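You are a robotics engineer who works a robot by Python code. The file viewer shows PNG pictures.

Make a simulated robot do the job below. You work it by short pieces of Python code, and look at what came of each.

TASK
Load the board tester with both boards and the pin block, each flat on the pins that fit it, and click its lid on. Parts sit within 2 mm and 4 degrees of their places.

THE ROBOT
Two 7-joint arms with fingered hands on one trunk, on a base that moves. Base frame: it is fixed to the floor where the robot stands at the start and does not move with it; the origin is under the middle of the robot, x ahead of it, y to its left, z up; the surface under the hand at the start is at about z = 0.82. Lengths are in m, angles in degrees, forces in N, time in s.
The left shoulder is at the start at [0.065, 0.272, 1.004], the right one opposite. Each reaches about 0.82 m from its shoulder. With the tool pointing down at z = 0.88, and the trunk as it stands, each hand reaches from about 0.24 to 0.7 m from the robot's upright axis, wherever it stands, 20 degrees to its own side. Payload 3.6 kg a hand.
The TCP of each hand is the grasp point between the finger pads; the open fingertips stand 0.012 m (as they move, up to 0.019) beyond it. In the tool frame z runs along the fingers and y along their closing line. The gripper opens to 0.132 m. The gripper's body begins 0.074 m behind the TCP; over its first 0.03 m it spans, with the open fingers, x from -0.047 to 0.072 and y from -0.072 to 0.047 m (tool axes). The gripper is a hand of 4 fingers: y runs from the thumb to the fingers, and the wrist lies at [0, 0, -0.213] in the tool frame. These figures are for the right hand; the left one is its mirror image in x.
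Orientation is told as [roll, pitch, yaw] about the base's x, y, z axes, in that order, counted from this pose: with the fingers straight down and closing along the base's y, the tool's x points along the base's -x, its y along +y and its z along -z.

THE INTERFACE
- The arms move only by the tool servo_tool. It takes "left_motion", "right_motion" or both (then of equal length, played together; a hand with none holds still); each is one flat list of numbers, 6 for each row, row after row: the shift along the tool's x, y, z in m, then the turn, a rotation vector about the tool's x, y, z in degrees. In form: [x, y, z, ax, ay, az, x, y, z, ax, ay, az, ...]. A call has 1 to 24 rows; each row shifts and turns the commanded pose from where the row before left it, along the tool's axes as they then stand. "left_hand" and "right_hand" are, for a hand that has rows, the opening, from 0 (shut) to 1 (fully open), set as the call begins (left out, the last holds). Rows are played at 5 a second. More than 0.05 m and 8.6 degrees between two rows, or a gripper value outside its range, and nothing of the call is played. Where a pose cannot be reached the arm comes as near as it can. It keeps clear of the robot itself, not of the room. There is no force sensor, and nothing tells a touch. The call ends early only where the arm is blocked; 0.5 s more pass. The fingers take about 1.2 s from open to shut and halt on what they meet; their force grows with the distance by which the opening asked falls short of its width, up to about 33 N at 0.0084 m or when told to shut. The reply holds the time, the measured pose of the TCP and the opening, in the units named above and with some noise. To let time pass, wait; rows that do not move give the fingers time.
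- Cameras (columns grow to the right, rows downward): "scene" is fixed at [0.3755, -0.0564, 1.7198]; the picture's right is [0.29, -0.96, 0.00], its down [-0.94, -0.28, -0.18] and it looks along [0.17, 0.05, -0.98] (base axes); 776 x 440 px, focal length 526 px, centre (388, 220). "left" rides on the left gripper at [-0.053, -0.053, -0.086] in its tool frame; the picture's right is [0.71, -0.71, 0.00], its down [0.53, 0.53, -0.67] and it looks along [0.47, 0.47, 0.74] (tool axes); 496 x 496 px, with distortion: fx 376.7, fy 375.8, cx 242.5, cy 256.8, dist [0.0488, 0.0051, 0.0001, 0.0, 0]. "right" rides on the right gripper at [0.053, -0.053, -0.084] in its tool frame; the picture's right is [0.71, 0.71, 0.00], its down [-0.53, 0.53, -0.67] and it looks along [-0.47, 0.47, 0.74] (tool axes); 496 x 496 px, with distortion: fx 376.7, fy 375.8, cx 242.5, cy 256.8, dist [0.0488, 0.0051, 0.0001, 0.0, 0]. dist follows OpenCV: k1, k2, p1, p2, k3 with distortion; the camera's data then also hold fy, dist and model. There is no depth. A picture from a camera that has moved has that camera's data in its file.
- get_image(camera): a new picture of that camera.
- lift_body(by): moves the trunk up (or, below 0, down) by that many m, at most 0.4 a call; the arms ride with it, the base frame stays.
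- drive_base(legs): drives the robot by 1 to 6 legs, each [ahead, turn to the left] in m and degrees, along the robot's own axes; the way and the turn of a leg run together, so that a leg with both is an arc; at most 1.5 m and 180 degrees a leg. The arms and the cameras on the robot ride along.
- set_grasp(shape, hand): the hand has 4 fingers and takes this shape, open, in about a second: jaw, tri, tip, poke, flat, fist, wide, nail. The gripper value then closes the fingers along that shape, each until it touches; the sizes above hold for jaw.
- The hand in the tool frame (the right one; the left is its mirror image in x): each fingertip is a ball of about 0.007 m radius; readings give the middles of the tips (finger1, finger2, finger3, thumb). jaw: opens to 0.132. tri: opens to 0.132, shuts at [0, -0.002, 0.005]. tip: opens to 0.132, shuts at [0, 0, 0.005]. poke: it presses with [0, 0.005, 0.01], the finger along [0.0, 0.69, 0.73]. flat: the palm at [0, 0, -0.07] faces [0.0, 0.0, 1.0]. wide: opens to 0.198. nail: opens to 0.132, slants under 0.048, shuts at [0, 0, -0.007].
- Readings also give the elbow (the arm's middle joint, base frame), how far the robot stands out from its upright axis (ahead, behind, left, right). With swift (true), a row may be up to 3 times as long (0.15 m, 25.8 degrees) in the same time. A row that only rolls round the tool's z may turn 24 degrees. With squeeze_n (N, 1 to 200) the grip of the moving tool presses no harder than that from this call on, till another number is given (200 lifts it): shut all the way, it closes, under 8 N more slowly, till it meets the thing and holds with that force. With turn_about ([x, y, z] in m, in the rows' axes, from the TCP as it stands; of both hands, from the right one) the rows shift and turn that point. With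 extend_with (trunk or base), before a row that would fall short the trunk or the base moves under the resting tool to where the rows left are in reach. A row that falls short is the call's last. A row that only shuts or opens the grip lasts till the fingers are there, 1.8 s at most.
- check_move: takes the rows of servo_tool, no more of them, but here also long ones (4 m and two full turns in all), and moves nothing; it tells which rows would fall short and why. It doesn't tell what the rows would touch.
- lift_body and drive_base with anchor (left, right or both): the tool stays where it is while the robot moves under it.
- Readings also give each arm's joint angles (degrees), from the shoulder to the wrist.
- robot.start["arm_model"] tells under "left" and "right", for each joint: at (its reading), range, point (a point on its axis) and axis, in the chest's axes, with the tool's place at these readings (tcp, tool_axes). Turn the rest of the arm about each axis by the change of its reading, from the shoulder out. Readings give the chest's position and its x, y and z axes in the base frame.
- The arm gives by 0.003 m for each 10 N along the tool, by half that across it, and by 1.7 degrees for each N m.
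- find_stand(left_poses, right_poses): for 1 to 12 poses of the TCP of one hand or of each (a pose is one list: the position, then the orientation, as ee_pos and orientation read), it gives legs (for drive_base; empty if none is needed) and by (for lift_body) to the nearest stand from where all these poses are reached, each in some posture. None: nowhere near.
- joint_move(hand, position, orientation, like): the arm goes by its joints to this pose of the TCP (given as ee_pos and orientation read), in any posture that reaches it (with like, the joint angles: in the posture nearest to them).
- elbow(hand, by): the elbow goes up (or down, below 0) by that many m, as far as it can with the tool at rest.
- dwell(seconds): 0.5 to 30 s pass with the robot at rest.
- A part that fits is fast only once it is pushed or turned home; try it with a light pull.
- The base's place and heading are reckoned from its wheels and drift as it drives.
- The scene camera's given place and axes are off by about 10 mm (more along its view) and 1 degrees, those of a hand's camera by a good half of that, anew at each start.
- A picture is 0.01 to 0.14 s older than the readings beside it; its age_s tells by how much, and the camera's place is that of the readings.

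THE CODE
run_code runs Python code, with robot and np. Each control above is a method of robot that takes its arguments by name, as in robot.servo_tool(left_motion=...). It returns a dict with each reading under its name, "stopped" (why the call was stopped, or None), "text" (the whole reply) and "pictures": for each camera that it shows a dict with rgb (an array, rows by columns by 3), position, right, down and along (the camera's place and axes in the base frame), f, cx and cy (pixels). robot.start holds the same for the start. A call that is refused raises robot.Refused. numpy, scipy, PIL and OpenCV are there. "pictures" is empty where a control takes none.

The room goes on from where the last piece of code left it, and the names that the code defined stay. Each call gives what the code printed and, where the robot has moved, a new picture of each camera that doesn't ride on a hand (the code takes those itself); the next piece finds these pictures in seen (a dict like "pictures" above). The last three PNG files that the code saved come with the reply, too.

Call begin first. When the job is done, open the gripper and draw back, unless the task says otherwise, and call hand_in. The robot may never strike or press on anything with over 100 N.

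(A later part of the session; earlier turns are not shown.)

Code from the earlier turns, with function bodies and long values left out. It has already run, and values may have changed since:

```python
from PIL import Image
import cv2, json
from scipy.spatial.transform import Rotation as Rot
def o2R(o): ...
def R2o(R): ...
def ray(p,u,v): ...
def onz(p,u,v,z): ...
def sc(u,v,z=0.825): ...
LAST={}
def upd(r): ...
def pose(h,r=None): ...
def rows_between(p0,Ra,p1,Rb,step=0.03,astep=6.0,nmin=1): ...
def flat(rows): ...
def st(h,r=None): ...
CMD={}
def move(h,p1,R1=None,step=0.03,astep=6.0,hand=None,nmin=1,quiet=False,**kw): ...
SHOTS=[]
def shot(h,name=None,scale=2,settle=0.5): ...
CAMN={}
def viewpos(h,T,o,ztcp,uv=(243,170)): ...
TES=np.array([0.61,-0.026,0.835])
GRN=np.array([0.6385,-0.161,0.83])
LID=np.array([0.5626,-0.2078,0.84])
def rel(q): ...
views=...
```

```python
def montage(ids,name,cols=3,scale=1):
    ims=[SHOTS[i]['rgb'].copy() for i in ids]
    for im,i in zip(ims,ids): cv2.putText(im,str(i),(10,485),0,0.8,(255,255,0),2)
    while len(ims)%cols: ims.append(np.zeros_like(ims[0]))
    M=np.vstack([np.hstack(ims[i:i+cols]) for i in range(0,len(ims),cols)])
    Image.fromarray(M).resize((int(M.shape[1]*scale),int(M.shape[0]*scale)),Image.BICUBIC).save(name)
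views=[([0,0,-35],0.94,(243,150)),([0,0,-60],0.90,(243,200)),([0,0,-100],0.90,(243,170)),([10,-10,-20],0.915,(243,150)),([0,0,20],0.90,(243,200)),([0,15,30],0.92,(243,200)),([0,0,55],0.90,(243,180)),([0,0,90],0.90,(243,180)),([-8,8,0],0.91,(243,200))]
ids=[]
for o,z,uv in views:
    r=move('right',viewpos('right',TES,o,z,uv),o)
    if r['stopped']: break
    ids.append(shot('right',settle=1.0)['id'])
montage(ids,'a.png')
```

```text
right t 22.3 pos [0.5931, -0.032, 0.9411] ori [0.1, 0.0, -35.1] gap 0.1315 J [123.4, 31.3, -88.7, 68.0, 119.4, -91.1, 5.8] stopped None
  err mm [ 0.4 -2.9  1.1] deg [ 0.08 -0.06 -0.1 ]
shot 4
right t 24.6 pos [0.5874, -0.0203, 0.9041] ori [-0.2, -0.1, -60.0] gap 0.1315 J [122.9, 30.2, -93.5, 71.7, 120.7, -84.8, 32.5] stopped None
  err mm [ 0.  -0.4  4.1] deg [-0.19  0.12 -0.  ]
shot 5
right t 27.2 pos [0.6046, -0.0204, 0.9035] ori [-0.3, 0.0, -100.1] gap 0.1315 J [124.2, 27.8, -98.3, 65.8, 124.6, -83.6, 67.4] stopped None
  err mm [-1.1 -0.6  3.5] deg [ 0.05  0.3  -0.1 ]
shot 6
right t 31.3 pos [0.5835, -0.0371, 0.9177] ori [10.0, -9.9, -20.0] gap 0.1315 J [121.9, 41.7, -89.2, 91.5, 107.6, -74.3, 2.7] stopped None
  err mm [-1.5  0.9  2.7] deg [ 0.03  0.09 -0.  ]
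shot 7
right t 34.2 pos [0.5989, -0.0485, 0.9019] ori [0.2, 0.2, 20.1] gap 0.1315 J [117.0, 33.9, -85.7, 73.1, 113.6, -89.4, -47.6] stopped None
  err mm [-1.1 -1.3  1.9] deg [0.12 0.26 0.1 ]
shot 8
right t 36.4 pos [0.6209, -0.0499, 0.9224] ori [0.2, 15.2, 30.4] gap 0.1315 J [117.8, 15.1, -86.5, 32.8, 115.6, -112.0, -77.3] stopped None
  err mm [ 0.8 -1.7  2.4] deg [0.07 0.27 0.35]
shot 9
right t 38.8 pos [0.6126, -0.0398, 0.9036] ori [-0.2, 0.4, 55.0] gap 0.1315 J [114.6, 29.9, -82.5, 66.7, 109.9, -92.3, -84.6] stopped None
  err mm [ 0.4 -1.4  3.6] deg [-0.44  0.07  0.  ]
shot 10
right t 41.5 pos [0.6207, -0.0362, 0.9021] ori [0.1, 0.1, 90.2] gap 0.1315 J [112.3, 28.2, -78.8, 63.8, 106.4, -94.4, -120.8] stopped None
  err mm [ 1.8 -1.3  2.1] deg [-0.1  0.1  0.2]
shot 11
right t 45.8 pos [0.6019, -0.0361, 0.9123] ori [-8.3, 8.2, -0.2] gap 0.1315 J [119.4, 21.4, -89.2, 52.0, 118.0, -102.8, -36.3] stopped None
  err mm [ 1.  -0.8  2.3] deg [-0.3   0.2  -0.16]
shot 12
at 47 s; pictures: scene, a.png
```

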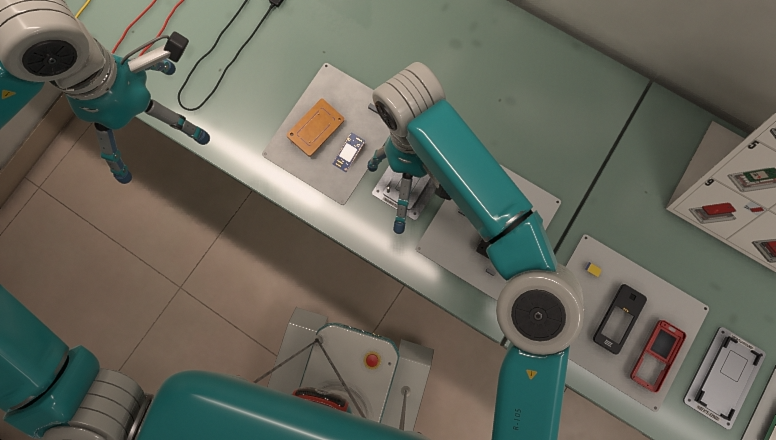

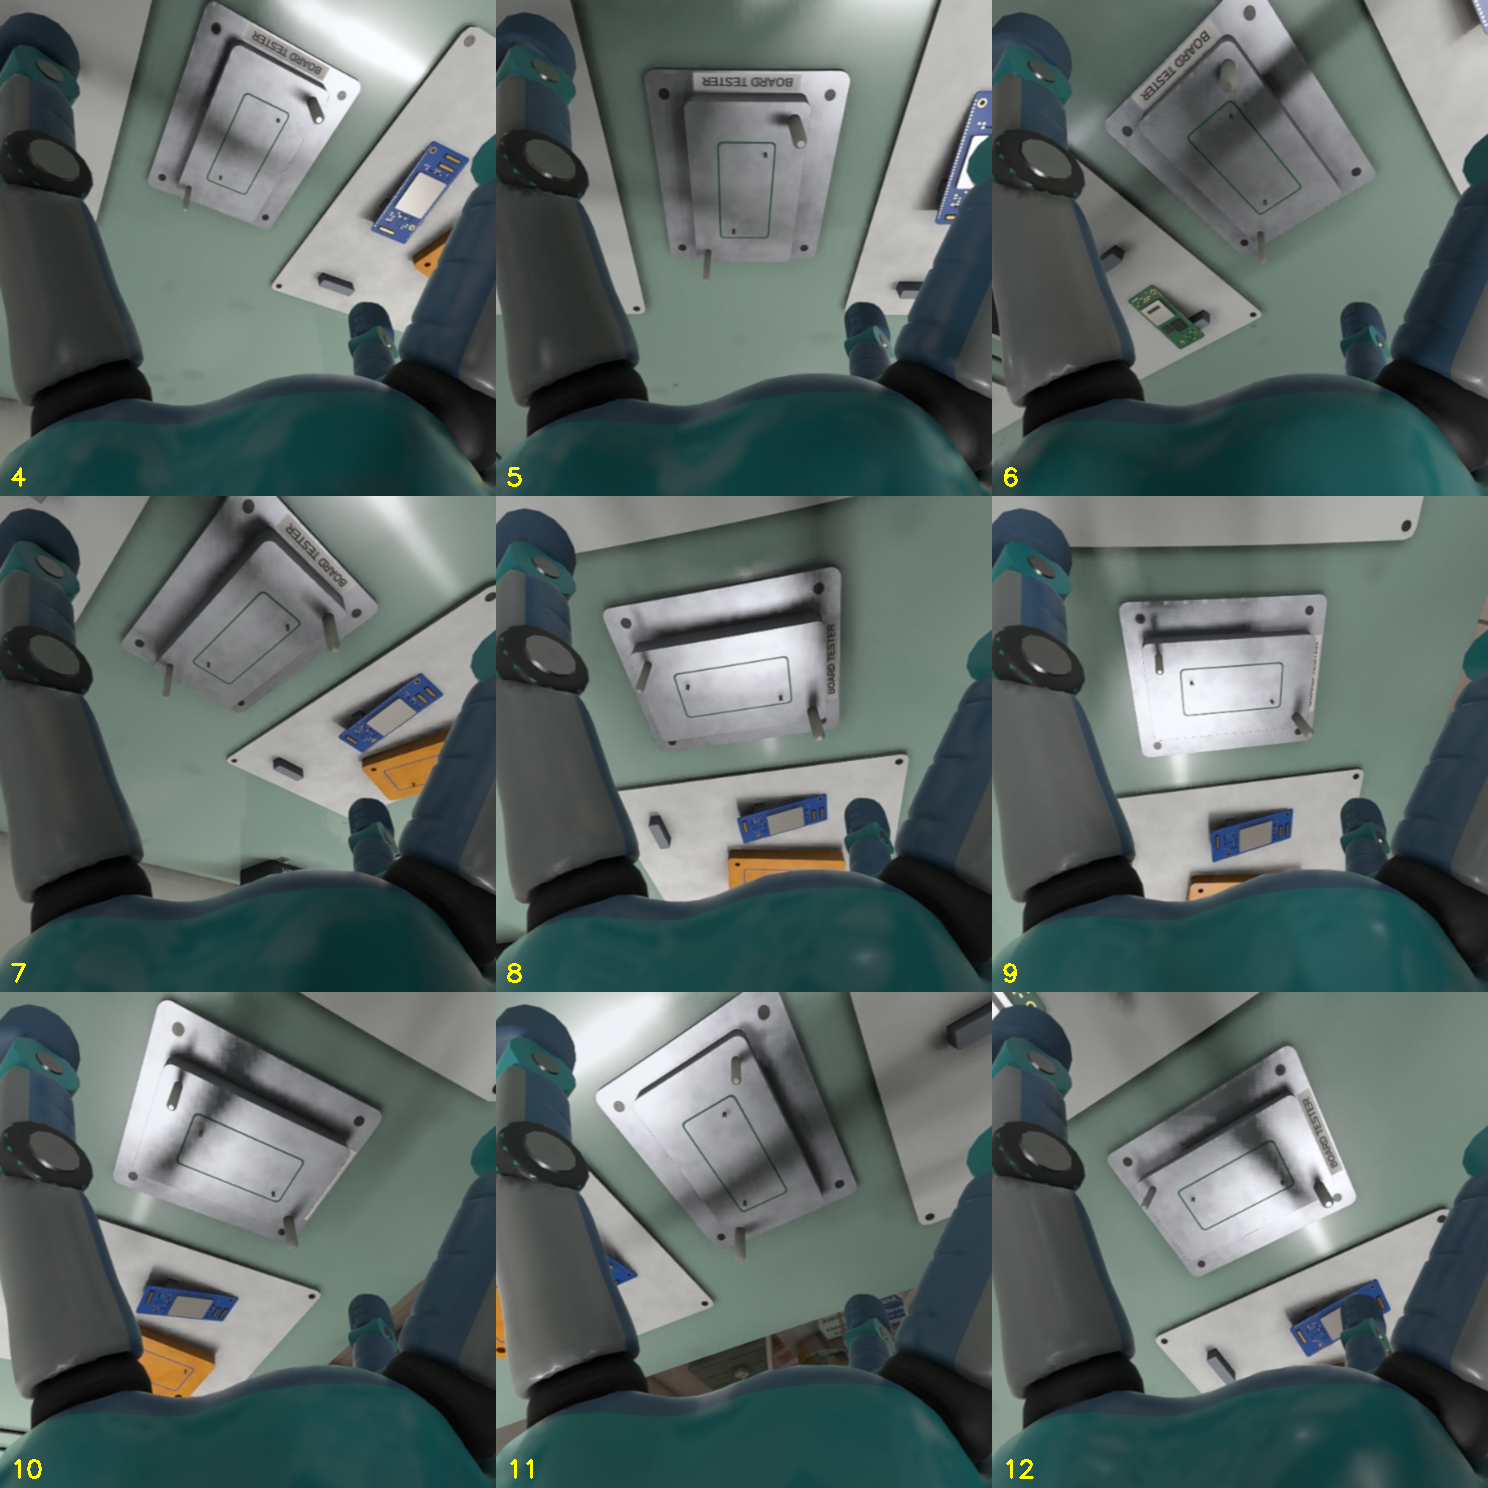

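```python
from scipy.optimize import least_squares
from scipy import ndimage as ndi
def gray(q): return q['rgb'].astype(float).mean(2)
def blob(q,u,v,rad=9,dark=True,img=None):
    g=gray(q) if img is None else img
    if not dark: g=255-g
    S=4
    for it in range(2):
        xs=np.arange(-rad*S,rad*S+1)/S
        X,Y=np.meshgrid(xs,xs)
        P=ndi.map_coordinates(g,[v+Y,u+X],order=3,mode='nearest')
        rr=np.hypot(X,Y)
        core=P[rr<1.5].mean()
        ring=(rr>rad-1.5)&(rr<=rad)
        bg=np.median(P[ring])
        ok=ring&(abs(P-bg)<0.35*abs(bg-core))
        A=np.c_[np.ones(ok.sum()),X[ok],Y[ok]]; c=np.linalg.lstsq(A,P[ok],rcond=None)[0]
        B=c[0]+c[1]*X+c[2]*Y
        W=(B-P)/(B-core)
        lab,n=ndi.label((W>0.5)&(rr<=rad)); l=lab[rad*S,rad*S]
        if l==0: return None
        m=lab==l
        u+=X[m].mean(); v+=Y[m].mean()
    return u,v,np.sqrt(m.sum()/np.pi)/S
OBS0={4:dict(c3=(216,28),c4=(342,95),c2=(162,177),c1=(265,217),Lnr=(469,40),Lfr=(279,286)),
5:dict(c3=(168,93),c4=(334,95),c2=(186,248),c1=(308,248),Rfl=(141,309)),
6:dict(c3=(135,131),c4=(257,13),c1=(364,172),c2=(252,243),Rfl=(261,314)),
7:dict(c3=(248,10),c2=(139,147),Lfr=(234,264)),
8:dict(c2=(130,127),c3=(322,92),Lnr=(403,265)),
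9:dict(c2=(143,120),c3=(317,114),c1=(165,249),Lnr=(364,280),Rnl=(414,29)),
10:dict(c2=(178,37),c3=(358,129),c1=(133,184),Lnr=(311,303)),
11:dict(c2=(267,21),c1=(122,114),c3=(343,192),c4=(224,245),Lnr=(209,310),Rnl=(433,224)),
12:dict(c2=(135,169),c3=(288,78),c1=(209,272),Lfr=(173,349),Lnr=(450,226)),
0:dict(c2=(122,51),c1=(211,176),Lfr=(175,259),Lnr=(477,119)),
1:dict(c3=(263,50),c4=(366,171),c2=(132,191),c1=(237,266),Lfr=(223,336)),
2:dict(Rfl=(250,275),c2=(363,258)),3:dict(Rfl=(250,340),c2=(334,330))}
OBS=[]
for i,d in OBS0.items():
    for n,(u,v) in d.items():
        rad=10 if v<200 else (7 if v<280 else 5)
        b=blob(SHOTS[i],u,v,rad)
        if b is None or np.hypot(b[0]-u,b[1]-v)>2.5: print('bad',i,n,b); continue
        OBS.append((i,n,b[0],b[1]))
DIST=np.array([0.0488,0.0051,0.0001,0,0])
def projc(Xc):
    Xc=np.atleast_2d(Xc); x=Xc[:,0]/Xc[:,2]; y=Xc[:,1]/Xc[:,2]; r2=x*x+y*y
    k=1+DIST[0]*r2+DIST[1]*r2*r2
    xd=x*k+2*DIST[2]*x*y; yd=y*k+DIST[2]*(r2+2*y*y)
    return np.c_[376.7*xd+242.5,375.8*yd+256.8]
def given(q): 
    M=np.c_[q['right'],q['down'],q['along']]; U,_,Vt=np.linalg.svd(M); return np.array(q['position']),U@Vt
tm=np.mean([rel(q)[0] for q in SHOTS],0); Rm=Rot.from_matrix([rel(q)[1] for q in SHOTS]).mean().as_matrix()
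print(tm,Rm)
def fromtcp(q): return q['tcp']+q['R']@tm, q['R']@Rm
names=sorted({o[1] for o in OBS})
def BA(src):
    X0=[np.mean([onz(SHOTS[i],u,v,0.825) for i,n,u,v in OBS if n==m],0) for m in names]
    def f(x):
        dR=Rot.from_rotvec(x[3:6]).as_matrix(); P=x[6:].reshape(-1,3); res=[]
        for i,n,u,v in OBS:
            c,R=src(SHOTS[i]); c=c+R@x[:3]; R=R@dR
            res+=list(projc(R.T@(P[names.index(n)]-c))[0]-(u,v))
        return np.array(res)
    s=least_squares(f,np.r_[np.zeros(6),np.ravel(X0)],x_scale=0.001,loss='soft_l1')
    print('rms',np.sqrt(np.mean(s.fun**2)),'t mm',(s.x[:3]*1000).round(2),'deg',np.degrees(s.x[3:6]).round(2))
    for n,p in zip(names,s.x[6:].reshape(-1,3)): print(n,p.round(4))
    return s
s1=BA(given); s2=BA(fromtcp)
for o,r in zip(OBS,s1.fun.reshape(-1,2)): print(o[:2],r.round(2),end='; ')
```

```text
bad 9 c2 (np.float64(147.8347354840342), np.float64(122.20586972581121), np.float64(4.863579280430509))
bad 12 Lnr (np.float64(452.1107431401959), np.float64(227.78302416424037), np.float64(5.344933328395707))
[ 0.05271714 -0.05338265 -0.084793  ] [[ 7.07424350e-01 -5.25547496e-01 -4.72599850e-01]
 [ 7.06788804e-01  5.26599654e-01  4.72379500e-01]
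 [ 6.13053972e-04 -6.68201043e-01  7.43980504e-01]]
rms 1.2083032710304682 t mm [ -5.65  11.15 -17.93] deg [ 0.21  1.01 -0.01]
Lfr [0.7368 0.0259 0.8276]
Lnr [0.544  0.0748 0.8298]
Rfl [ 0.6957 -0.127   0.8289]
Rnl [ 0.5032 -0.0763  0.8275]
c1 [ 0.6684 -0.0018  0.829 ]
c2 [ 0.6491 -0.075   0.829 ]
c3 [ 0.5602 -0.0517  0.8288]
c4 [0.5796 0.0216 0.8286]
rms 1.0980966580284375 t mm [ -3.06   8.35 -12.78] deg [ 0.52  0.49 -0.11]
Lfr [0.7354 0.0255 0.8224]
Lnr [0.544  0.0759 0.8224]
Rfl [ 0.6939 -0.1258  0.8236]
Rnl [ 0.5024 -0.0756  0.8212]
c1 [ 0.6679 -0.0016  0.8233]
c2 [ 0.6484 -0.0747  0.8235]
c3 [ 0.56   -0.0512  0.8236]
c4 [0.5796 0.0222 0.8233]
(4, 'c3') [ 1.6  -0.87]; (4, 'c4') [ 0.84 -0.47]; (4, 'c2') [ 0.97 -0.42]; (4, 'c1') [ 0.6  -0.36]; (4, 'Lnr') [ 0.55 -0.08]; (4, 'Lfr') [ 0.7  -0.37]; (5, 'c3') [0.72 1.67]; (5, 'c4') [-0.96  1.81]; (5, 'c2') [0.46 0.76]; (5, 'c1') [-0.53  0.68]; (5, 'Rfl') [0.   0.77]; (6, 'c3') [-0.19 -3.37]; (6, 'c4') [-0.01 -3.51]; (6, 'c1') [-0.82 -2.74]; (6, 'c2') [-0.27 -2.68]; (6, 'Rfl') [-0.64 -2.  ]; (7, 'c3') [-2.07  0.56]; (7, 'c2') [-2.25  0.23]; (7, 'Lfr') [-2.26 -0.16]; (8, 'c2') [ 0.1  -2.78]; (8, 'c3') [ 0.52 -3.1 ]; (8, 'Lnr') [ 0.12 -1.78]; (9, 'c3') [0.06 0.62]; (9, 'c1') [-0.27  0.75]; (9, 'Lnr') [-0.05  0.23]; (9, 'Rnl') [0.1  0.14]; (10, 'c2') [-1.08 -2.03]; (10, 'c3') [-0.16 -1.28]; (10, 'c1') [-1.46 -0.9 ]; (10, 'Lnr') [ 0.08 -0.06]; (11, 'c2') [1.09 0.55]; (11, 'c1') [0.56 0.35]; (11, 'c3') [0.61 0.47]; (11, 'c4') [0.41 0.22]; (11, 'Lnr') [0.79 1.28]; (11, 'Rnl') [ 0.09 -0.17]; (12, 'c2') [ 2.31 -0.05]; (12, 'c3') [ 2.3  -0.04]; (12, 'c1') [ 1.59 -0.31]; (12, 'Lfr') [ 1.16 -0.04]; (0, 'c2') [1.03 2.7 ]; (0, 'c1') [0.01 0.88]; (0, 'Lfr') [0.18 0.58]; (0, 'Lnr') [-2.3   0.58]; (1, 'c3') [-1.12  0.64]; (1, 'c4') [-1.96  0.35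]; (1, 'c2') [-1.23  0.57]; (1, 'c1') [-1.54  0.51]; (1, 'Lfr') [-1.32  0.1 ]; (2, 'Rfl') [0.19 0.54]; (2, 'c2') [0.56 0.52]; (3, 'Rfl') [-0.57 -0.21]; (3, 'c2') [-0.29 -0.16];
at 47 s; pictures: none, as the robot has not moved
```

```python
TM={'right':tm}; RM={'right':Rm}
def prior_pose(q):
    h=q['hand']
    c1,R1=given(q); c2=q['tcp']+q['R']@TM[h]; R2=q['R']@RM[h]
    return (c1+c2)/2, Rot.from_matrix([R1,R2]).mean().as_matrix()
def fullBA(OBS,hands=('right',),verbose=True,extra=None):
    names=sorted({o[1] for o in OBS}); ids=sorted({o[0] for o in OBS})
    pri={i:prior_pose(SHOTS[i]) for i in ids}
    X0=[]
    for m in names:
        A=np.zeros((3,3));b=np.zeros(3)
        for i,n,u,v in OBS:
            if n==m:
                o,d=ray(SHOTS[i],u,v); M=np.eye(3)-np.outer(d,d); A+=M; b+=M@o
        A[2,2]+=1e-3; b[2]+=1e-3*0.825
        X0.append(np.linalg.solve(A,b))
    nh=len(hands); 
    byid={i:([names.index(o[1]) for o in OBS if o[0]==i],np.array([o[2:4] for o in OBS if o[0]==i])) for i in ids}
    def unpack(x):
        cal={h:x[6*k:6*k+6] for k,h in enumerate(hands)}
        D=x[6*nh:6*nh+6*len(ids)].reshape(-1,6); P=x[6*nh+6*len(ids):].reshape(-1,3); cams={}
        for i,d in zip(ids,D):
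            c,R=pri[i]; k=cal[SHOTS[i]['hand']]
            cams[i]=(c+R@k[:3]+d[:3], Rot.from_rotvec(d[3:]).as_matrix()@R@Rot.from_rotvec(k[3:]).as_matrix())
        return cal,D,P,cams
    def f(x):
        cal,D,P,cams=unpack(x); res=[]
        for i in ids:
            c,R=cams[i]; k,uv=byid[i]
            res.append(((projc((P[k]-c)@R)-uv)/0.2).ravel())
        res.append((D[:,:3]/0.0006).ravel()); res.append((D[:,3:]/np.radians(0.1)).ravel())
        for h in hands: res.append(cal[h][:3]/0.004); res.append(cal[h][3:]/np.radians(0.5))
        if extra: res.append(extra(cal,dict(zip(names,P))))
        return np.concatenate(res)
    s=least_squares(f,np.r_[np.zeros(6*nh+6*len(ids)),np.ravel(X0)],x_scale=0.001,loss='soft_l1',f_scale=2)
    cal,D,P,cams=unpack(s.x)
    cov=np.linalg.inv(s.jac.T@s.jac); sd=np.sqrt(np.diag(cov))
    if verbose:
        print('px rms',np.sqrt(np.mean(s.fun[:2*len(OBS)]**2))*0.2)
        for k,h in enumerate(hands): print(h,'cal mm',(cal[h][:3]*1000).round(2),'deg',np.degrees(cal[h][3:]).round(2),'sd',(sd[6*k:6*k+3]*1000).round(2),np.degrees(sd[6*k+3:6*k+6]).round(2))
        print('pose dev rms mm',(np.sqrt((D[:,:3]**2).mean(0))*1000).round(2),'deg',np.degrees(np.sqrt((D[:,3:]**2).mean(0))).round(3))
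        for n,p in zip(names,P): print(n,p.round(4))
        k=0
        for i in ids:
            for j in byid[i][0]:
                e=s.fun[k:k+2]*0.2;k+=2
                if np.hypot(*e)>0.7: print('  big',i,names[j],e.round(2))
    return cal,dict(zip(names,P)),cams
cal,MAP,CAMS=fullBA(OBS)
for i in CAMS:
    q=SHOTS[i]; c,R=CAMS[i]; Rp=prior_pose(q)[1]
    print(i,((given(q)[0]+Rp@cal['right'][:3]-c)*1000).round(2),((fromtcp(q)[0]+Rp@cal['right'][:3]-c)*1000).round(2))
def crop(i,u,v,w=30,S=8,h=None):
    h=h or w
    M=np.array([[1/S,0,u-w],[0,1/S,v-h]])
    return cv2.warpAffine(SHOTS[i]['rgb'],M,(2*w*S,2*h*S),flags=cv2.INTER_CUBIC|cv2.WARP_INVERSE_MAP)
cs=[crop(5,269,155),crop(5,238,231),crop(5,302,130),crop(5,211,262),crop(11,228,122),crop(11,249,210),crop(11,240,78),crop(11,244,250)]
Image.fromarray(np.vstack([np.hstack(cs[:4]),np.hstack(cs[4:])])).save('a.png')
```

```text
px rms 0.036341056686586416
right cal mm [ -4.09   7.34 -13.52] deg [0.14 0.65 0.01] sd [0.49 1.22 1.48] [0.09 0.15 0.15]
pose dev rms mm [0.25 0.47 0.22] deg [0.025 0.029 0.037]
Lfr [0.7349 0.0248 0.8242]
Lnr [0.5443 0.0755 0.824 ]
Rfl [ 0.6948 -0.1265  0.8242]
Rnl [ 0.5046 -0.0757  0.8245]
c1 [ 0.6681 -0.0019  0.8241]
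c2 [ 0.6486 -0.0749  0.8242]
c3 [ 0.5601 -0.0514  0.8241]
c4 [0.5795 0.0217 0.824 ]
0 [-0.86 -0.63  0.83] [ 0.27  0.09 -0.58]
1 [-0.47  0.7  -0.3 ] [ 0.79 -0.65 -0.3 ]
2 [ 0.42 -0.62 -0.36] [-0.42  0.53  0.44]
3 [ 0.08 -0.46  0.3 ] [ 0.34  0.09 -0.3 ]
4 [ 0.39 -0.34 -0.16] [0.29 0.16 0.74]
5 [-0.62  0.43  0.45] [-0.25 -0.04  0.23]
6 [ 1.09 -0.75  0.97] [-1.11  0.21 -0.27]
7 [ 0.66  1.19 -0.02] [-0.73  1.7  -0.54]
8 [0.61 0.95 0.34] [-0.52 -0.32 -0.36]
9 [-0.94 -0.91 -0.27] [ 0.48 -0.17 -0.16]
10 [-0.36  0.56 -0.89] [-0.3  -0.2   0.65]
11 [ 0.32 -0.04 -0.72] [0.24 0.08 0.17]
12 [-0.01 -1.3   0.35] [ 0.57  0.66 -0.23]
at 47 s; pictures: a.png
```

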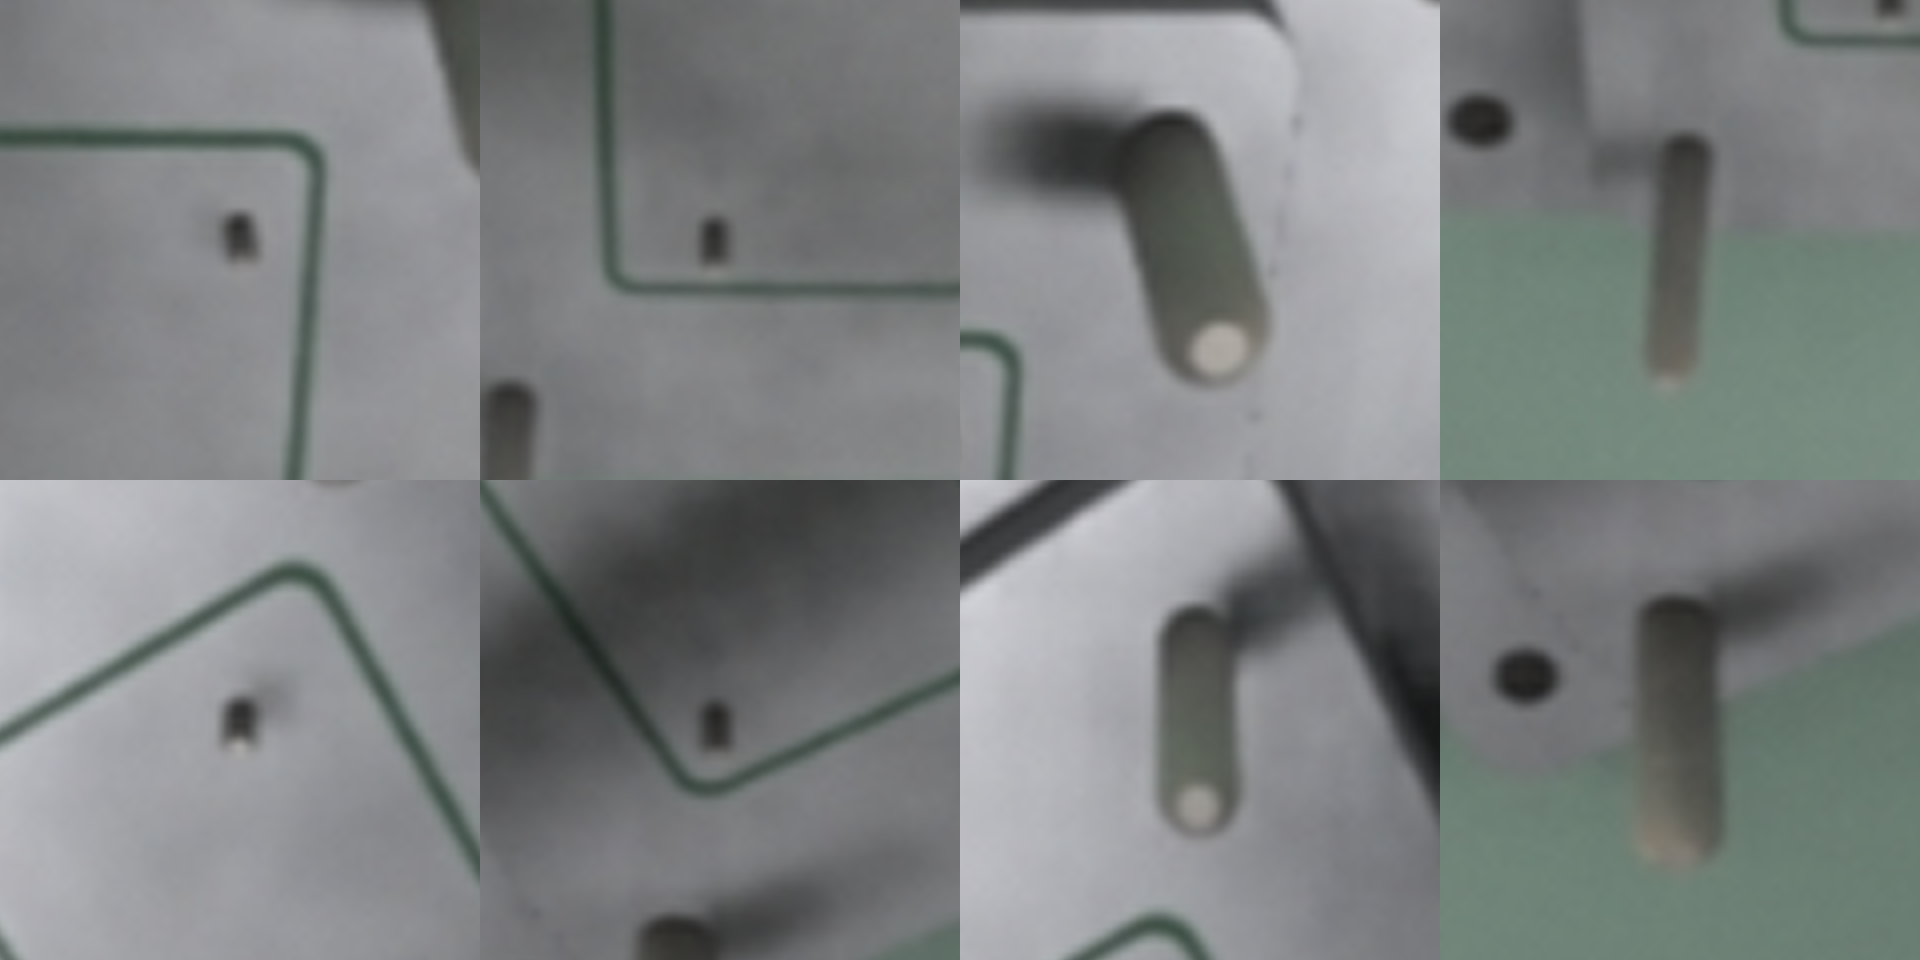

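```python
CAL=dict(cal)
def camp(i):
    if i in CAMS: return CAMS[i]
    q=SHOTS[i]; c,R=prior_pose(q); k=CAL[q['hand']]
    return c+R@k[:3],R@Rot.from_rotvec(k[3:]).as_matrix()
def proj(i,X):
    c,R=camp(i); return projc((np.atleast_2d(X)-c)@R)
KM=np.array([[376.7,0,242.5],[0,375.8,256.8],[0,0,1]])
def cray(i,u,v):
    c,R=camp(i); x,y=cv2.undistortPoints(np.array([[[u,v]]],float),KM,DIST)[0,0]
    d=R@np.array([x,y,1]); return c,d/np.linalg.norm(d)
def conz(i,u,v,z):
    o,d=cray(i,u,v); return o+d*(z-o[2])/d[2]
def tri(obs):
    A=np.zeros((3,3));b=np.zeros(3)
    for i,u,v in obs:
        o,d=cray(i,u,v); M=np.eye(3)-np.outer(d,d); A+=M; b+=M@o
    X=np.linalg.solve(A,b)
    return X,[(proj(i,X)[0]-(u,v)).round(2) for i,u,v in obs]
def mkTF():
    O=np.mean([MAP[k] for k in('c1','c2','c3','c4')],0)
    ex=MAP['c1']+MAP['c2']-MAP['c3']-MAP['c4']; ey=MAP['c1']+MAP['c4']-MAP['c2']-MAP['c3']
    a=(np.arctan2(ex[1],ex[0])+np.arctan2(-ey[0],ey[1]))/2
    return O,Rot.from_euler('z',a).as_matrix(),np.degrees(a)
TO,TR,TA=mkTF(); print(TO,TA,[(TR.T@(MAP[k]-TO)*1000).round(2) for k in('c1','c2','c3','c4')])
def T2W(p): return TO+np.asarray(p,float)@TR.T/1000
def W2T(p): return (np.asarray(p,float)-TO)@TR*1000
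def ortho(i,O,R,xr,yr,S=8,z=0,order=cv2.INTER_CUBIC):
    # picture: right = +x of frame, up = +y ; mm
    xs=np.arange(xr[0],xr[1],1/S); ys=np.arange(yr[1],yr[0],-1/S); X,Y=np.meshgrid(xs,ys)
    P=O+np.c_[X.ravel(),Y.ravel(),np.full(X.size,z)]@R.T/1000
    uv=proj(i,P).astype(np.float32)
    return cv2.remap(SHOTS[i]['rgb'],uv[:,0].reshape(X.shape),uv[:,1].reshape(X.shape),order)
def greenness(im):
    im=im.astype(float); return (im[...,1]-(im[...,0]+im[...,2])/2)/(im.mean(2)+20)
tid=[0,1,4,5,6,7,8,9,10,11,12]
for z in np.arange(8,16,0.5):
    G=np.array([greenness(ortho(i,TO,TR,(-32,32),(-17,17),4,z)) for i in tid]); G-=G.mean((1,2),keepdims=True); G/=G.std((1,2),keepdims=True)
    print(z,G.mean(0).var().round(3),end='; ')
```

```text
[ 0.61406902 -0.02661146  0.82409852] -14.904527410765033 [array([4.580e+01, 3.781e+01, 1.000e-02]), array([ 45.78, -37.81,   0.08]), array([-4.578e+01, -3.785e+01, -2.000e-02]), array([-45.81,  37.85,  -0.07])]
8.0 0.403; 8.5 0.447; 9.0 0.5; 9.5 0.561; 10.0 0.633; 10.5 0.71; 11.0 0.78; 11.5 0.826; 12.0 0.826; 12.5 0.782; 13.0 0.712; 13.5 0.637; 14.0 0.566; 14.5 0.504; 15.0 0.451; 15.5 0.406;
at 47 s; pictures: none, as the robot has not moved
```

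```python
ZT=11.75
def grid(im,xr,yr,S,d=5,col=(255,0,0)):
    im=im.copy()
    for x in np.arange(np.ceil(xr[0]/d)*d,xr[1],d):
        u=int(round((x-xr[0])*S)); cv2.line(im,(u,0),(u,6),col,1); cv2.putText(im,'%g'%x,(u-8,18),0,0.4,col,1)
    for y in np.arange(np.ceil(yr[0]/d)*d,yr[1],d):
        v=int(round((yr[1]-y)*S)); cv2.line(im,(0,v),(6,v),col,1); cv2.putText(im,'%g'%y,(8,v+4),0,0.4,col,1)
    return im
xr,yr=(-52,52),(-36,36)
Os=np.array([ortho(i,TO,TR,xr,yr,14,ZT) for i in tid]).astype(float)
Image.fromarray(grid(Os.mean(0).astype(np.uint8),xr,yr,14)).save('a.png')
```

```text
at 47 s; pictures: a.png
```

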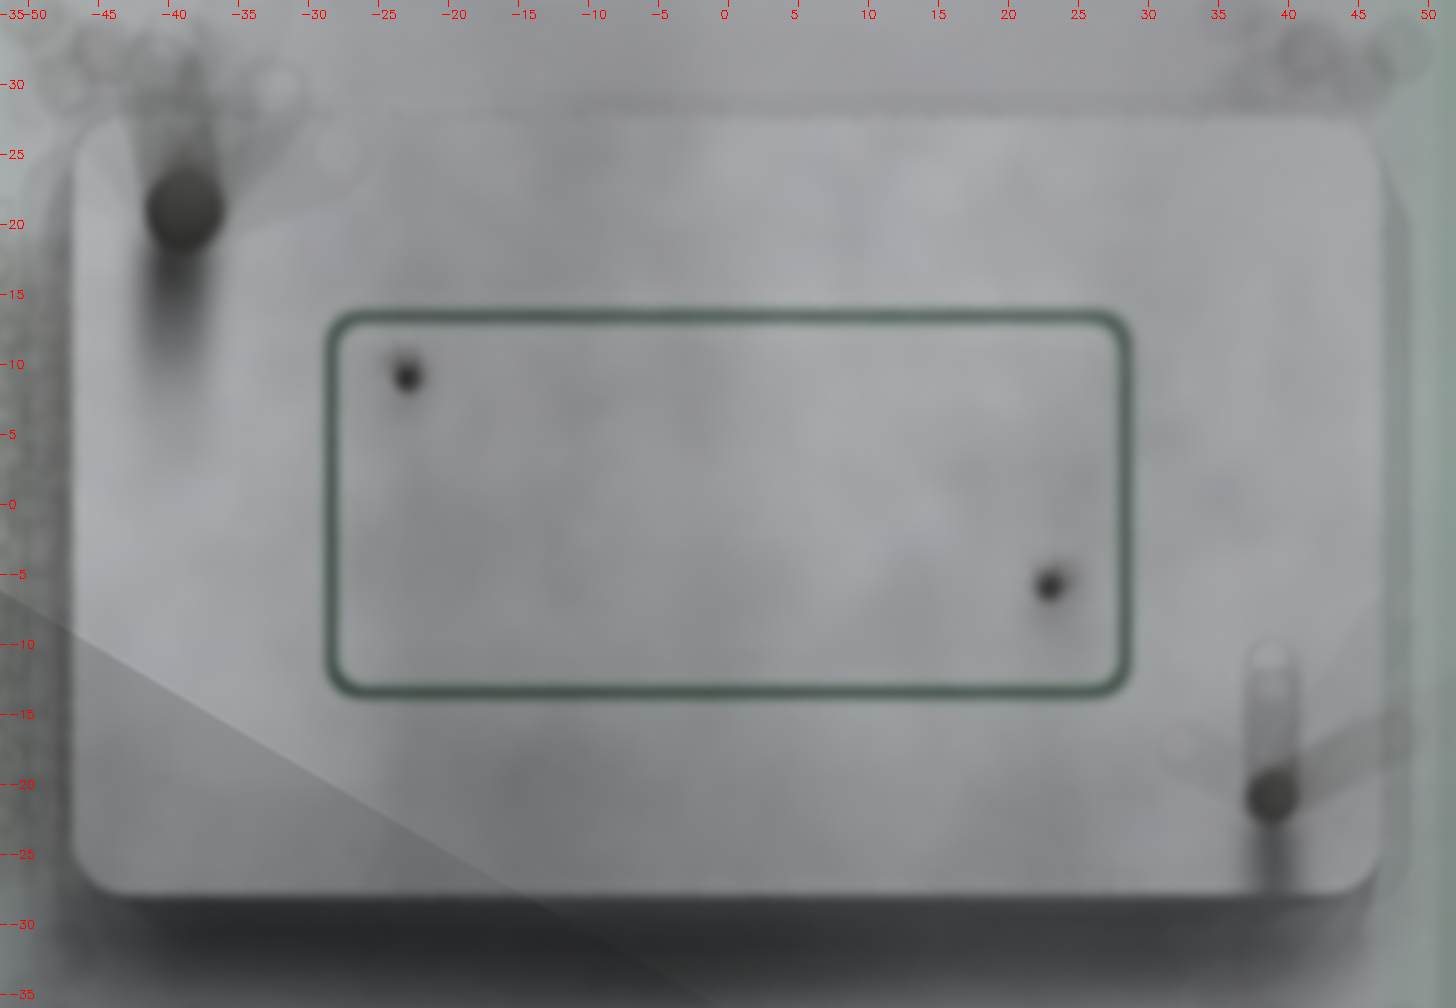

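```python
def c2px(u,v,x,y,w=30,S=8): return u-w+x/S, v-w+y/S
def near(i,X,rad=5,dark=False):
    u,v=proj(i,X)[0]; return blob(SHOTS[i],u,v,rad,dark)
# thick pin top from shot 5 ; thin from 11
def height_on(i,u,v,xy):
    o,d=cray(i,u,v); P=T2W([*xy,0]); t=((P-o)[:2]@d[:2])/(d[:2]@d[:2]); return W2T(o+t*d)
print(height_on(5,*c2px(302,130,1219-960,349),(-38.8,20.9)))
print(height_on(11,*c2px(240,78,1196-960,806-480),(38.8,-20.9)))
print(height_on(11,*c2px(228,122,239,747-480),(22.9,-5.9)))
print(height_on(5,*c2px(269,155,243,265),(-22.9,9.1)))
def side(i,xy,z0,z1,w=5,S=20):
    c,_=camp(i); P=T2W([*xy,0]); n=(P-c); n[2]=0; n/=np.linalg.norm(n); ex=np.cross(n,[0,0,1]); R=np.c_[ex,[0,0,1],-n]
    return grid(ortho(i,P,R,(-w,w),(z0,z1),S),(-w,w),(z0,z1),S,2)
A=np.hstack([side(i,(-22.9,9.1),9,19) for i in (1,5,8,10,11,12)]); B=np.hstack([side(i,(22.9,-5.9),9,19) for i in (1,5,8,10,11,6)])
C=np.hstack([side(i,(-38.8,20.9),8,42) for i in (1,8,11)]+[side(i,(38.8,-20.9),8,42) for i in (1,5,7)])
Image.fromarray(np.vstack([A,B,C])).save('a.png')
```

```text
[-38.8152618   20.93856875  35.45481029]
[ 38.85945856 -20.79211559  35.34399487]
[22.87568109 -5.93691615 16.30039995]
[-22.87156856   8.93678853  16.56962214]
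at 47 s; pictures: a.png
```

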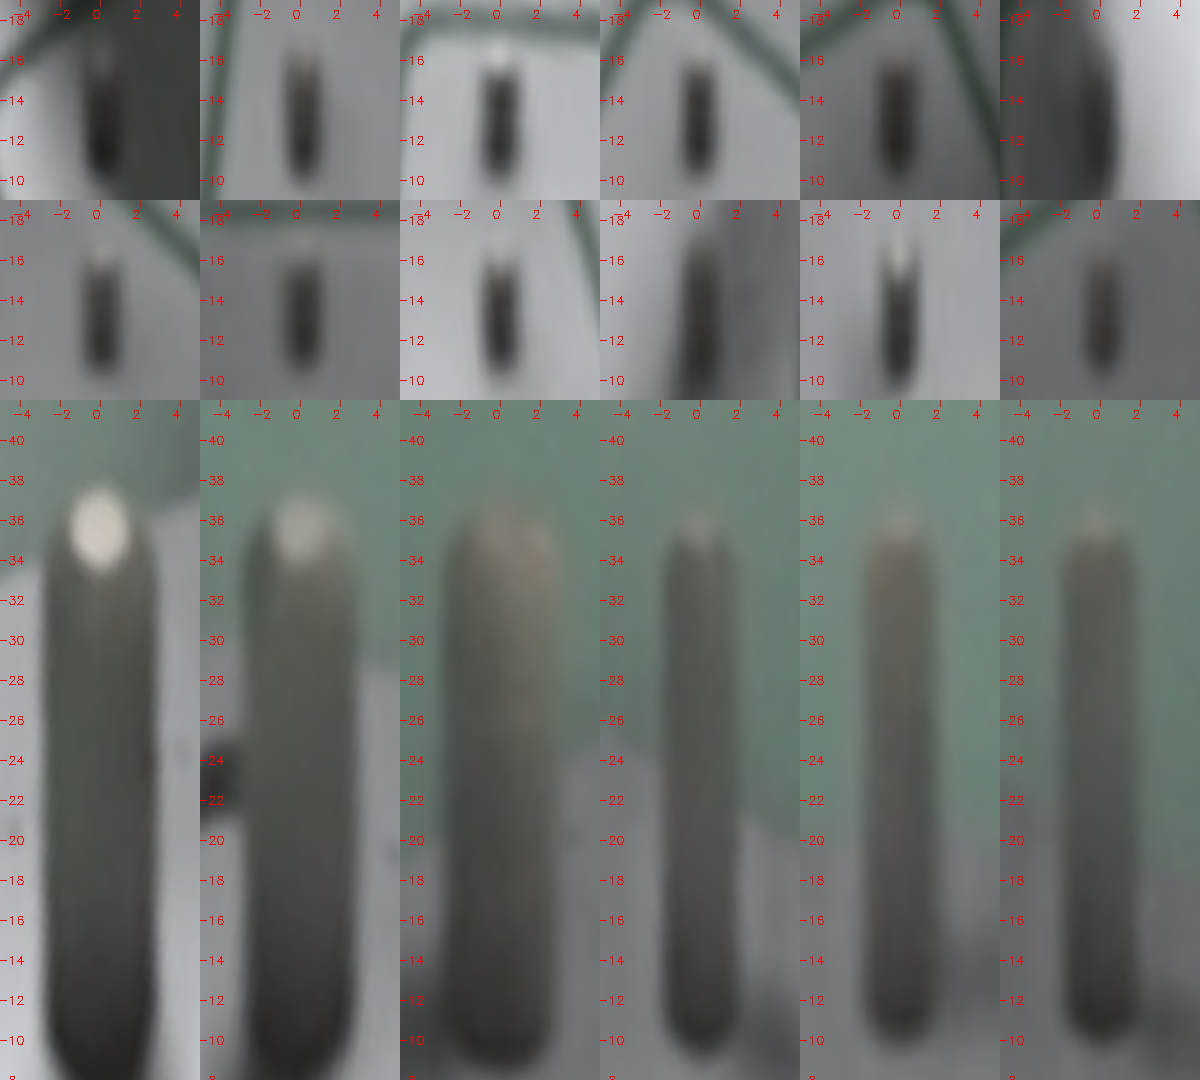

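```python
_shot=shot
def shot(h,name=None,scale=2,settle=0.8):
    q=_shot(h,name,scale,settle); q['cmd']=CMD.get(h); q['gap']=LAST[h+'_finger_gap']; q['tips']=LAST[h+'_fingertips']; return q
CAMN['right']=(TM['right']+RM['right']@CAL['right'][:3], RM['right']@Rot.from_rotvec(CAL['right'][3:]).as_matrix()); print(CAMN['right'][0])
GRN=np.array([0.644,-0.161,0.83]); LID=np.array([0.568,-0.208,0.84])
MID=(GRN+LID)/2
ids=[]
for T,o,z,uv in [(GRN,[0,0,-60],0.90,(243,170)),(GRN,[0,0,-110],0.90,(243,130)),(MID,[0,0,-110],0.92,(243,150)),(MID,[0,0,-15],0.92,(243,150)),(GRN,[0,0,30],0.90,(243,170)),(MID,[0,0,30],0.92,(243,150)),(GRN,[0,0,80],0.90,(243,150)),(MID,[0,0,90],0.92,(243,150)),(GRN,[0,0,-15],0.90,(243,100))]:
    r=move('right',viewpos('right',T,o,z,uv),o,quiet=True)
    if r['stopped']: break
    ids.append(shot('right')['id'])
montage(ids,'a.png')
```

```text
[ 0.05235189 -0.05879285 -0.09975805]
shot 13
shot 14
shot 15
shot 16
shot 17
shot 18
shot 19
shot 20
shot 21
at 73 s; pictures: scene, a.png
```

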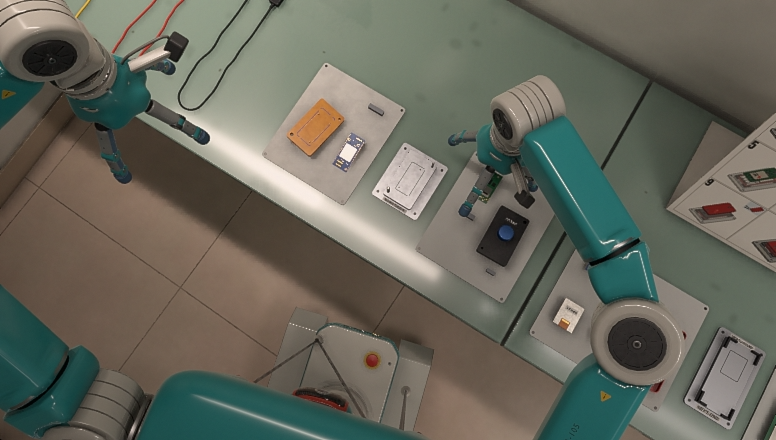

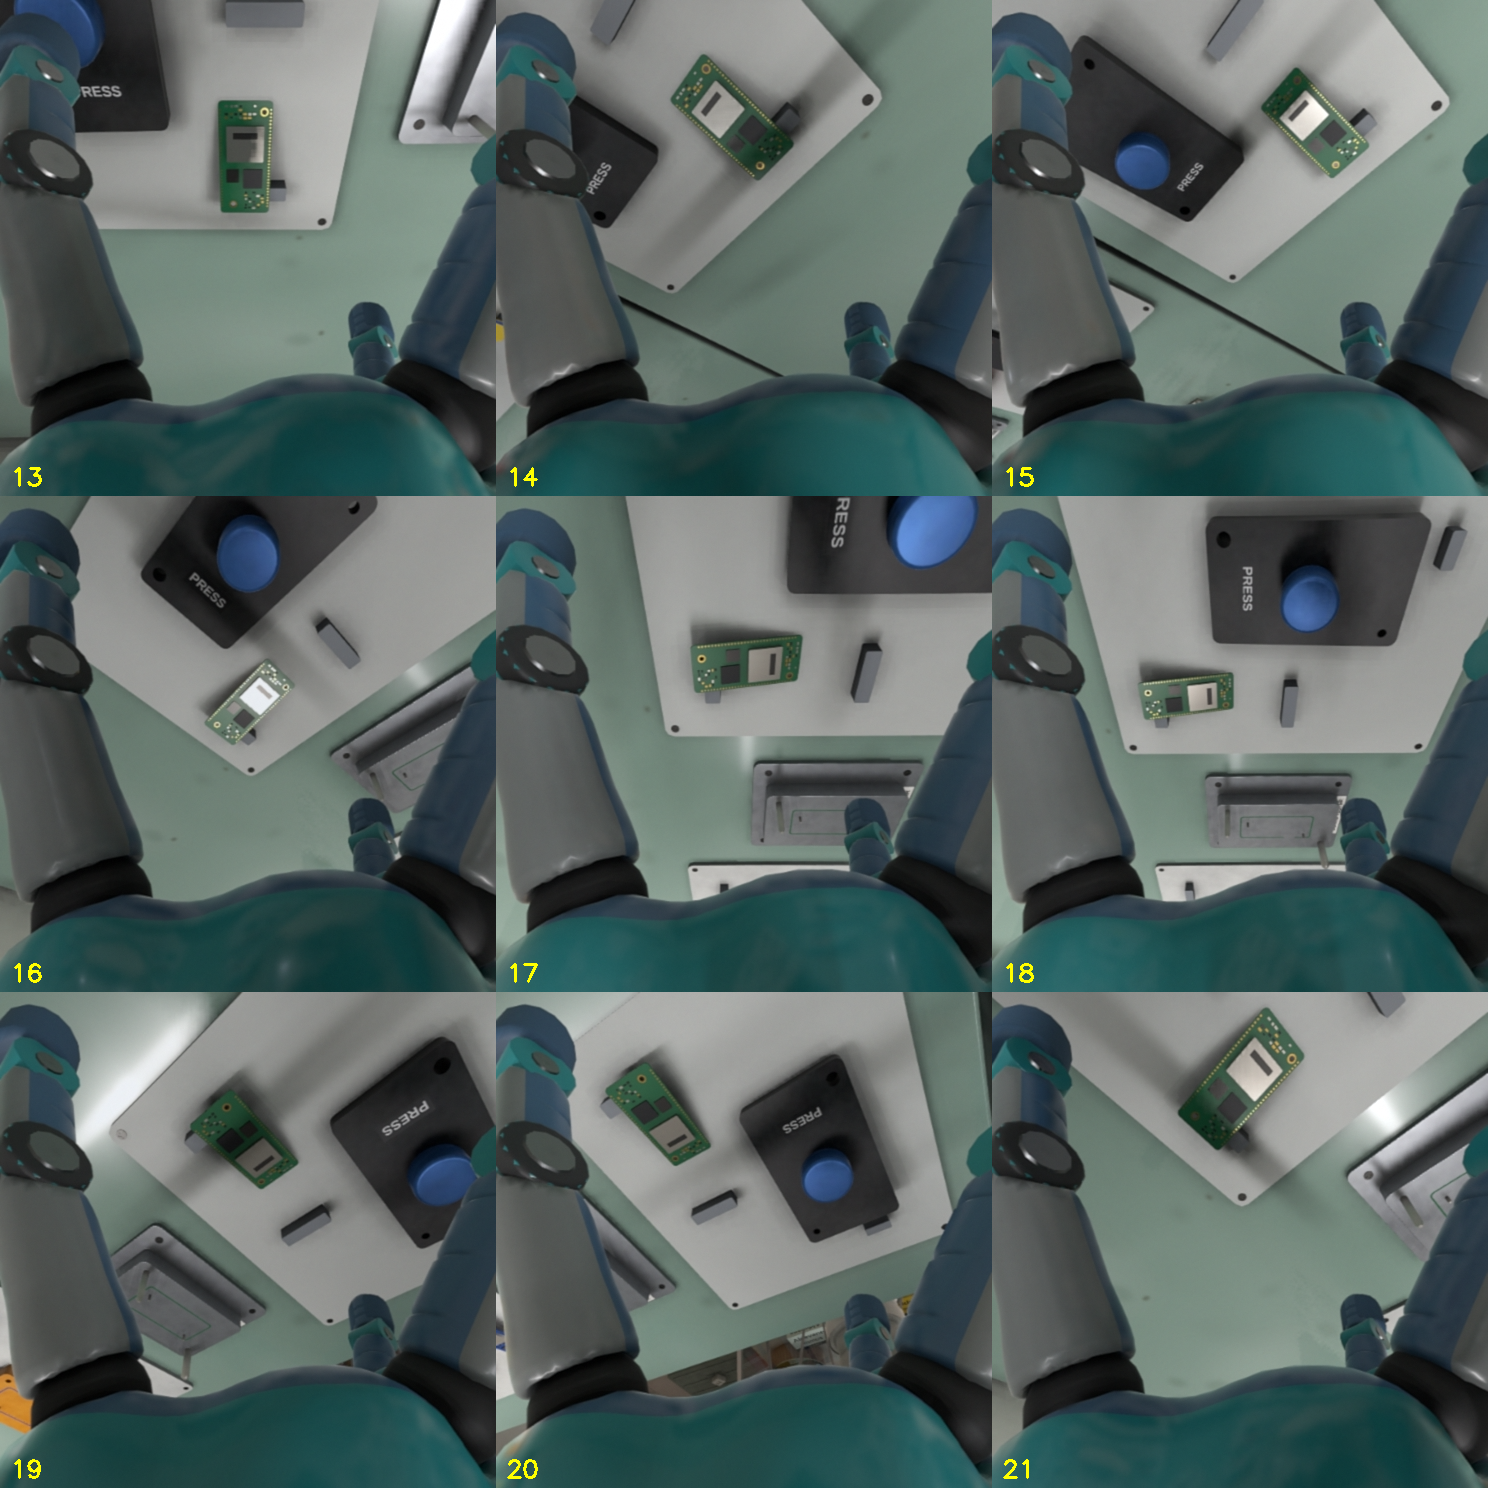

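```python
def ringc(q,u,v,rad=8):
    im=q['rgb'].astype(float); g=(im[...,0]-im[...,1]*0.75)  # red over green
    S=4; xs=np.arange(-rad*S,rad*S+1)/S; X,Y=np.meshgrid(xs,xs); rr=np.hypot(X,Y)
    for it in range(2):
        P=ndi.map_coordinates(g,[v+Y,u+X],order=3,mode='nearest')
        bg=np.percentile(P[rr>rad-1],30); pk=np.percentile(P[rr<rad*0.6],85)
        m=ndi.binary_fill_holes((P>(bg+pk)/2)&(rr<rad)); m=ndi.binary_opening(m,iterations=3)
        lab,n=ndi.label(m); l=lab[rad*S,rad*S]
        if l==0: return None
        m=lab==l; u+=X[m].mean(); v+=Y[m].mean()
    return u,v,np.sqrt(m.sum()/np.pi)/S
INIT={'Rfr':tri([(14,174,287),(15,240,277)])[0],'g1':tri([(13,264,112),(14,210,68),(16,286,191),(21,300,66)])[0],'g2':tri([(14,264,165),(17,206,163),(19,227,115),(18,156,197)])[0],
 'l1':tri([(14,104,215),(16,159,79),(18,232,43),(19,441,73)])[0],'l2':tri([(15,97,64),(16,354,12),(18,390,137),(19,425,244)])[0]}
for k,v in INIT.items(): print(k,v.round(4))
def maskfree(h,u,v,m=8):
    # free of the open nail hand
    poly=np.array([(50,0),(496,0),(496,125),(468,150),(468,190),(410,290),(345,295),(345,370),(150,390),(140,340),(95,190),(78,130),(82,50)],np.float32)
    if h=='left': poly[:,0]=485-poly[:,0]
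    return cv2.pointPolygonTest(poly,(float(u),float(v)),True)>m and 6<u<490 and 6<v<490
def autodet(i,pts,diam=0.0045,tol=4,fn=None):
    out=[]
    for n,X in pts.items():
        c,R=camp(i); Xc=R.T@(X-c)
        if Xc[2]<0.03: continue
        u,v=proj(i,X)[0]
        if not maskfree(SHOTS[i]['hand'],u,v,5): continue
        rad=int(max(5,round(diam/2*376/Xc[2]*1.25+2.5)))
        best=None
        for du,dv in [(0,0),(2,0),(-2,0),(0,2),(0,-2)]:
            try: b=(fn or blob)(SHOTS[i],u+du,v+dv,rad)
            except Exception as e: b=None
            if b is None: continue
            try: b2=(fn or blob)(SHOTS[i],b[0],b[1],rad)
            except Exception as e: b2=None
            if b2 is None or np.hypot(b2[0]-b[0],b2[1]-b[1])>0.3: continue
            ex=diam/2*376/Xc[2]
            if np.hypot(b2[0]-u,b2[1]-v)<tol and 0.5*ex<b2[2]<1.3*ex: best=b2; break
        if best: out.append((i,n,best[0],best[1]))
    return out
import warnings; warnings.filterwarnings('ignore')
NEW=[]
for i in [2,3]+ids:
    o=[]
    if i>3: o=autodet(i,{**MAP,'Rfr':INIT['Rfr']})
    o+=autodet(i,{k:INIT[k] for k in('g1','g2')},0.0042,fn=ringc)+autodet(i,{'l1':INIT['l1']},0.0065)+autodet(i,{'l2':INIT['l2']},0.0045)
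    print(i,[x[1] for x in o]); NEW+=o
cal,MAP2,CAMS2=fullBA(OBS+NEW)
```

```text
Rfr [ 0.6518 -0.2831  0.8254]
g1 [ 0.6217 -0.1464  0.8267]
g2 [ 0.6613 -0.172   0.8363]
l1 [ 0.598  -0.236   0.8342]
l2 [ 0.5322 -0.1766  0.8404]
2 ['g1', 'g2', 'l1']
3 ['g2', 'l1', 'l2']
13 ['Rfl', 'g1', 'g2']
14 ['Rfr', 'g1', 'g2']
15 ['Rfl', 'Rfr', 'g1', 'g2', 'l1', 'l2']
16 ['Rfl', 'c2', 'g2', 'l1', 'l2']
17 ['Lfr', 'Rfl', 'c1', 'c2', 'c3', 'g2']
18 ['Lfr', 'Rfl', 'Rnl', 'c2', 'c3', 'g2', 'l1', 'l2']
19 ['Rfl', 'Rnl', 'c2', 'c3', 'g1', 'g2', 'l1', 'l2']
20 ['Rnl', 'c3', 'g1', 'g2', 'l1', 'l2']
21 ['Rfl', 'c2', 'g1', 'g2']
px rms 0.11492268625750582
right cal mm [ -3.75   7.44 -14.19] deg [0.17 0.54 0.15] sd [0.28 1.18 1.36] [0.05 0.09 0.09]
pose dev rms mm [0.26 0.48 0.4 ] deg [0.028 0.052 0.056]
Lfr [0.7352 0.0245 0.824 ]
Lnr [0.5442 0.0761 0.8238]
Rfl [ 0.6944 -0.127   0.8239]
Rfr [ 0.6523 -0.2847  0.8234]
Rnl [ 0.5035 -0.0755  0.8241]
c1 [ 0.6682 -0.0019  0.8238]
c2 [ 0.6483 -0.0752  0.824 ]
c3 [ 0.5596 -0.0513  0.824 ]
c4 [0.5794 0.022  0.8239]
g1 [ 0.6222 -0.1457  0.8258]
g2 [ 0.6616 -0.172   0.8355]
l1 [ 0.5975 -0.2358  0.8348]
l2 [ 0.5322 -0.1764  0.8414]
  big 17 c1 [1.03 0.09]
at 73 s; pictures: none, as the robot has not moved
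```

```python
OBS=OBS+[o for o in NEW if o[:2]!=(17,'c1')]
cal,MAP,CAMS=fullBA(OBS,verbose=False); CAL.update(cal); TO,TR,TA=mkTF(); print(TO,TA)
def frame_from_holes(h1,h2,m1,m2,roll):
    # h1,h2 world; m1,m2 model xy (mm); roll about the line between them
    a=(h2-h1)/np.linalg.norm(h2-h1); b=np.cross([0,0,1],a); b/=np.linalg.norm(b); n=np.cross(a,b)
    Rw=np.c_[a,b,n]@Rot.from_euler('x',roll,degrees=True).as_matrix()
    d=np.subtract(m2,m1); R=Rw@Rot.from_euler('z',-np.arctan2(d[1],d[0])).as_matrix()
    O=(h1+h2)/2-R@np.r_[(np.add(m1,m2))/2,0]/1000
    return O,R
def hp(im,s=6):
    g=im.astype(float).mean(2); g=g-ndi.gaussian_filter(g,s); return g/np.sqrt(ndi.gaussian_filter(g*g,3*s)+9)
gid=[2,3,13,14,15,16,17,18,19,20,21]
GM=((-23.0,9.1),(23.0,-5.95))
for roll in np.arange(-16,17,2):
    O,R=frame_from_holes(MAP['g1'],MAP['g2'],*GM,roll)
    G=np.array([hp(ortho(i,O,R,(-27,27),(-12,12),4)) for i in gid]); print(roll,G.mean(0).var().round(3),end='; ')
```

```text
[ 0.61387859 -0.02658709  0.82393619] -15.082062577398974
-16 0.302; -14 0.318; -12 0.336; -10 0.355; -8 0.372; -6 0.385; -4 0.395; -2 0.408; 0 0.428; 2 0.451; 4 0.458; 6 0.443; 8 0.412; 10 0.378; 12 0.347; 14 0.324; 16 0.307;
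at 73 s; pictures: none, as the robot has not moved
```

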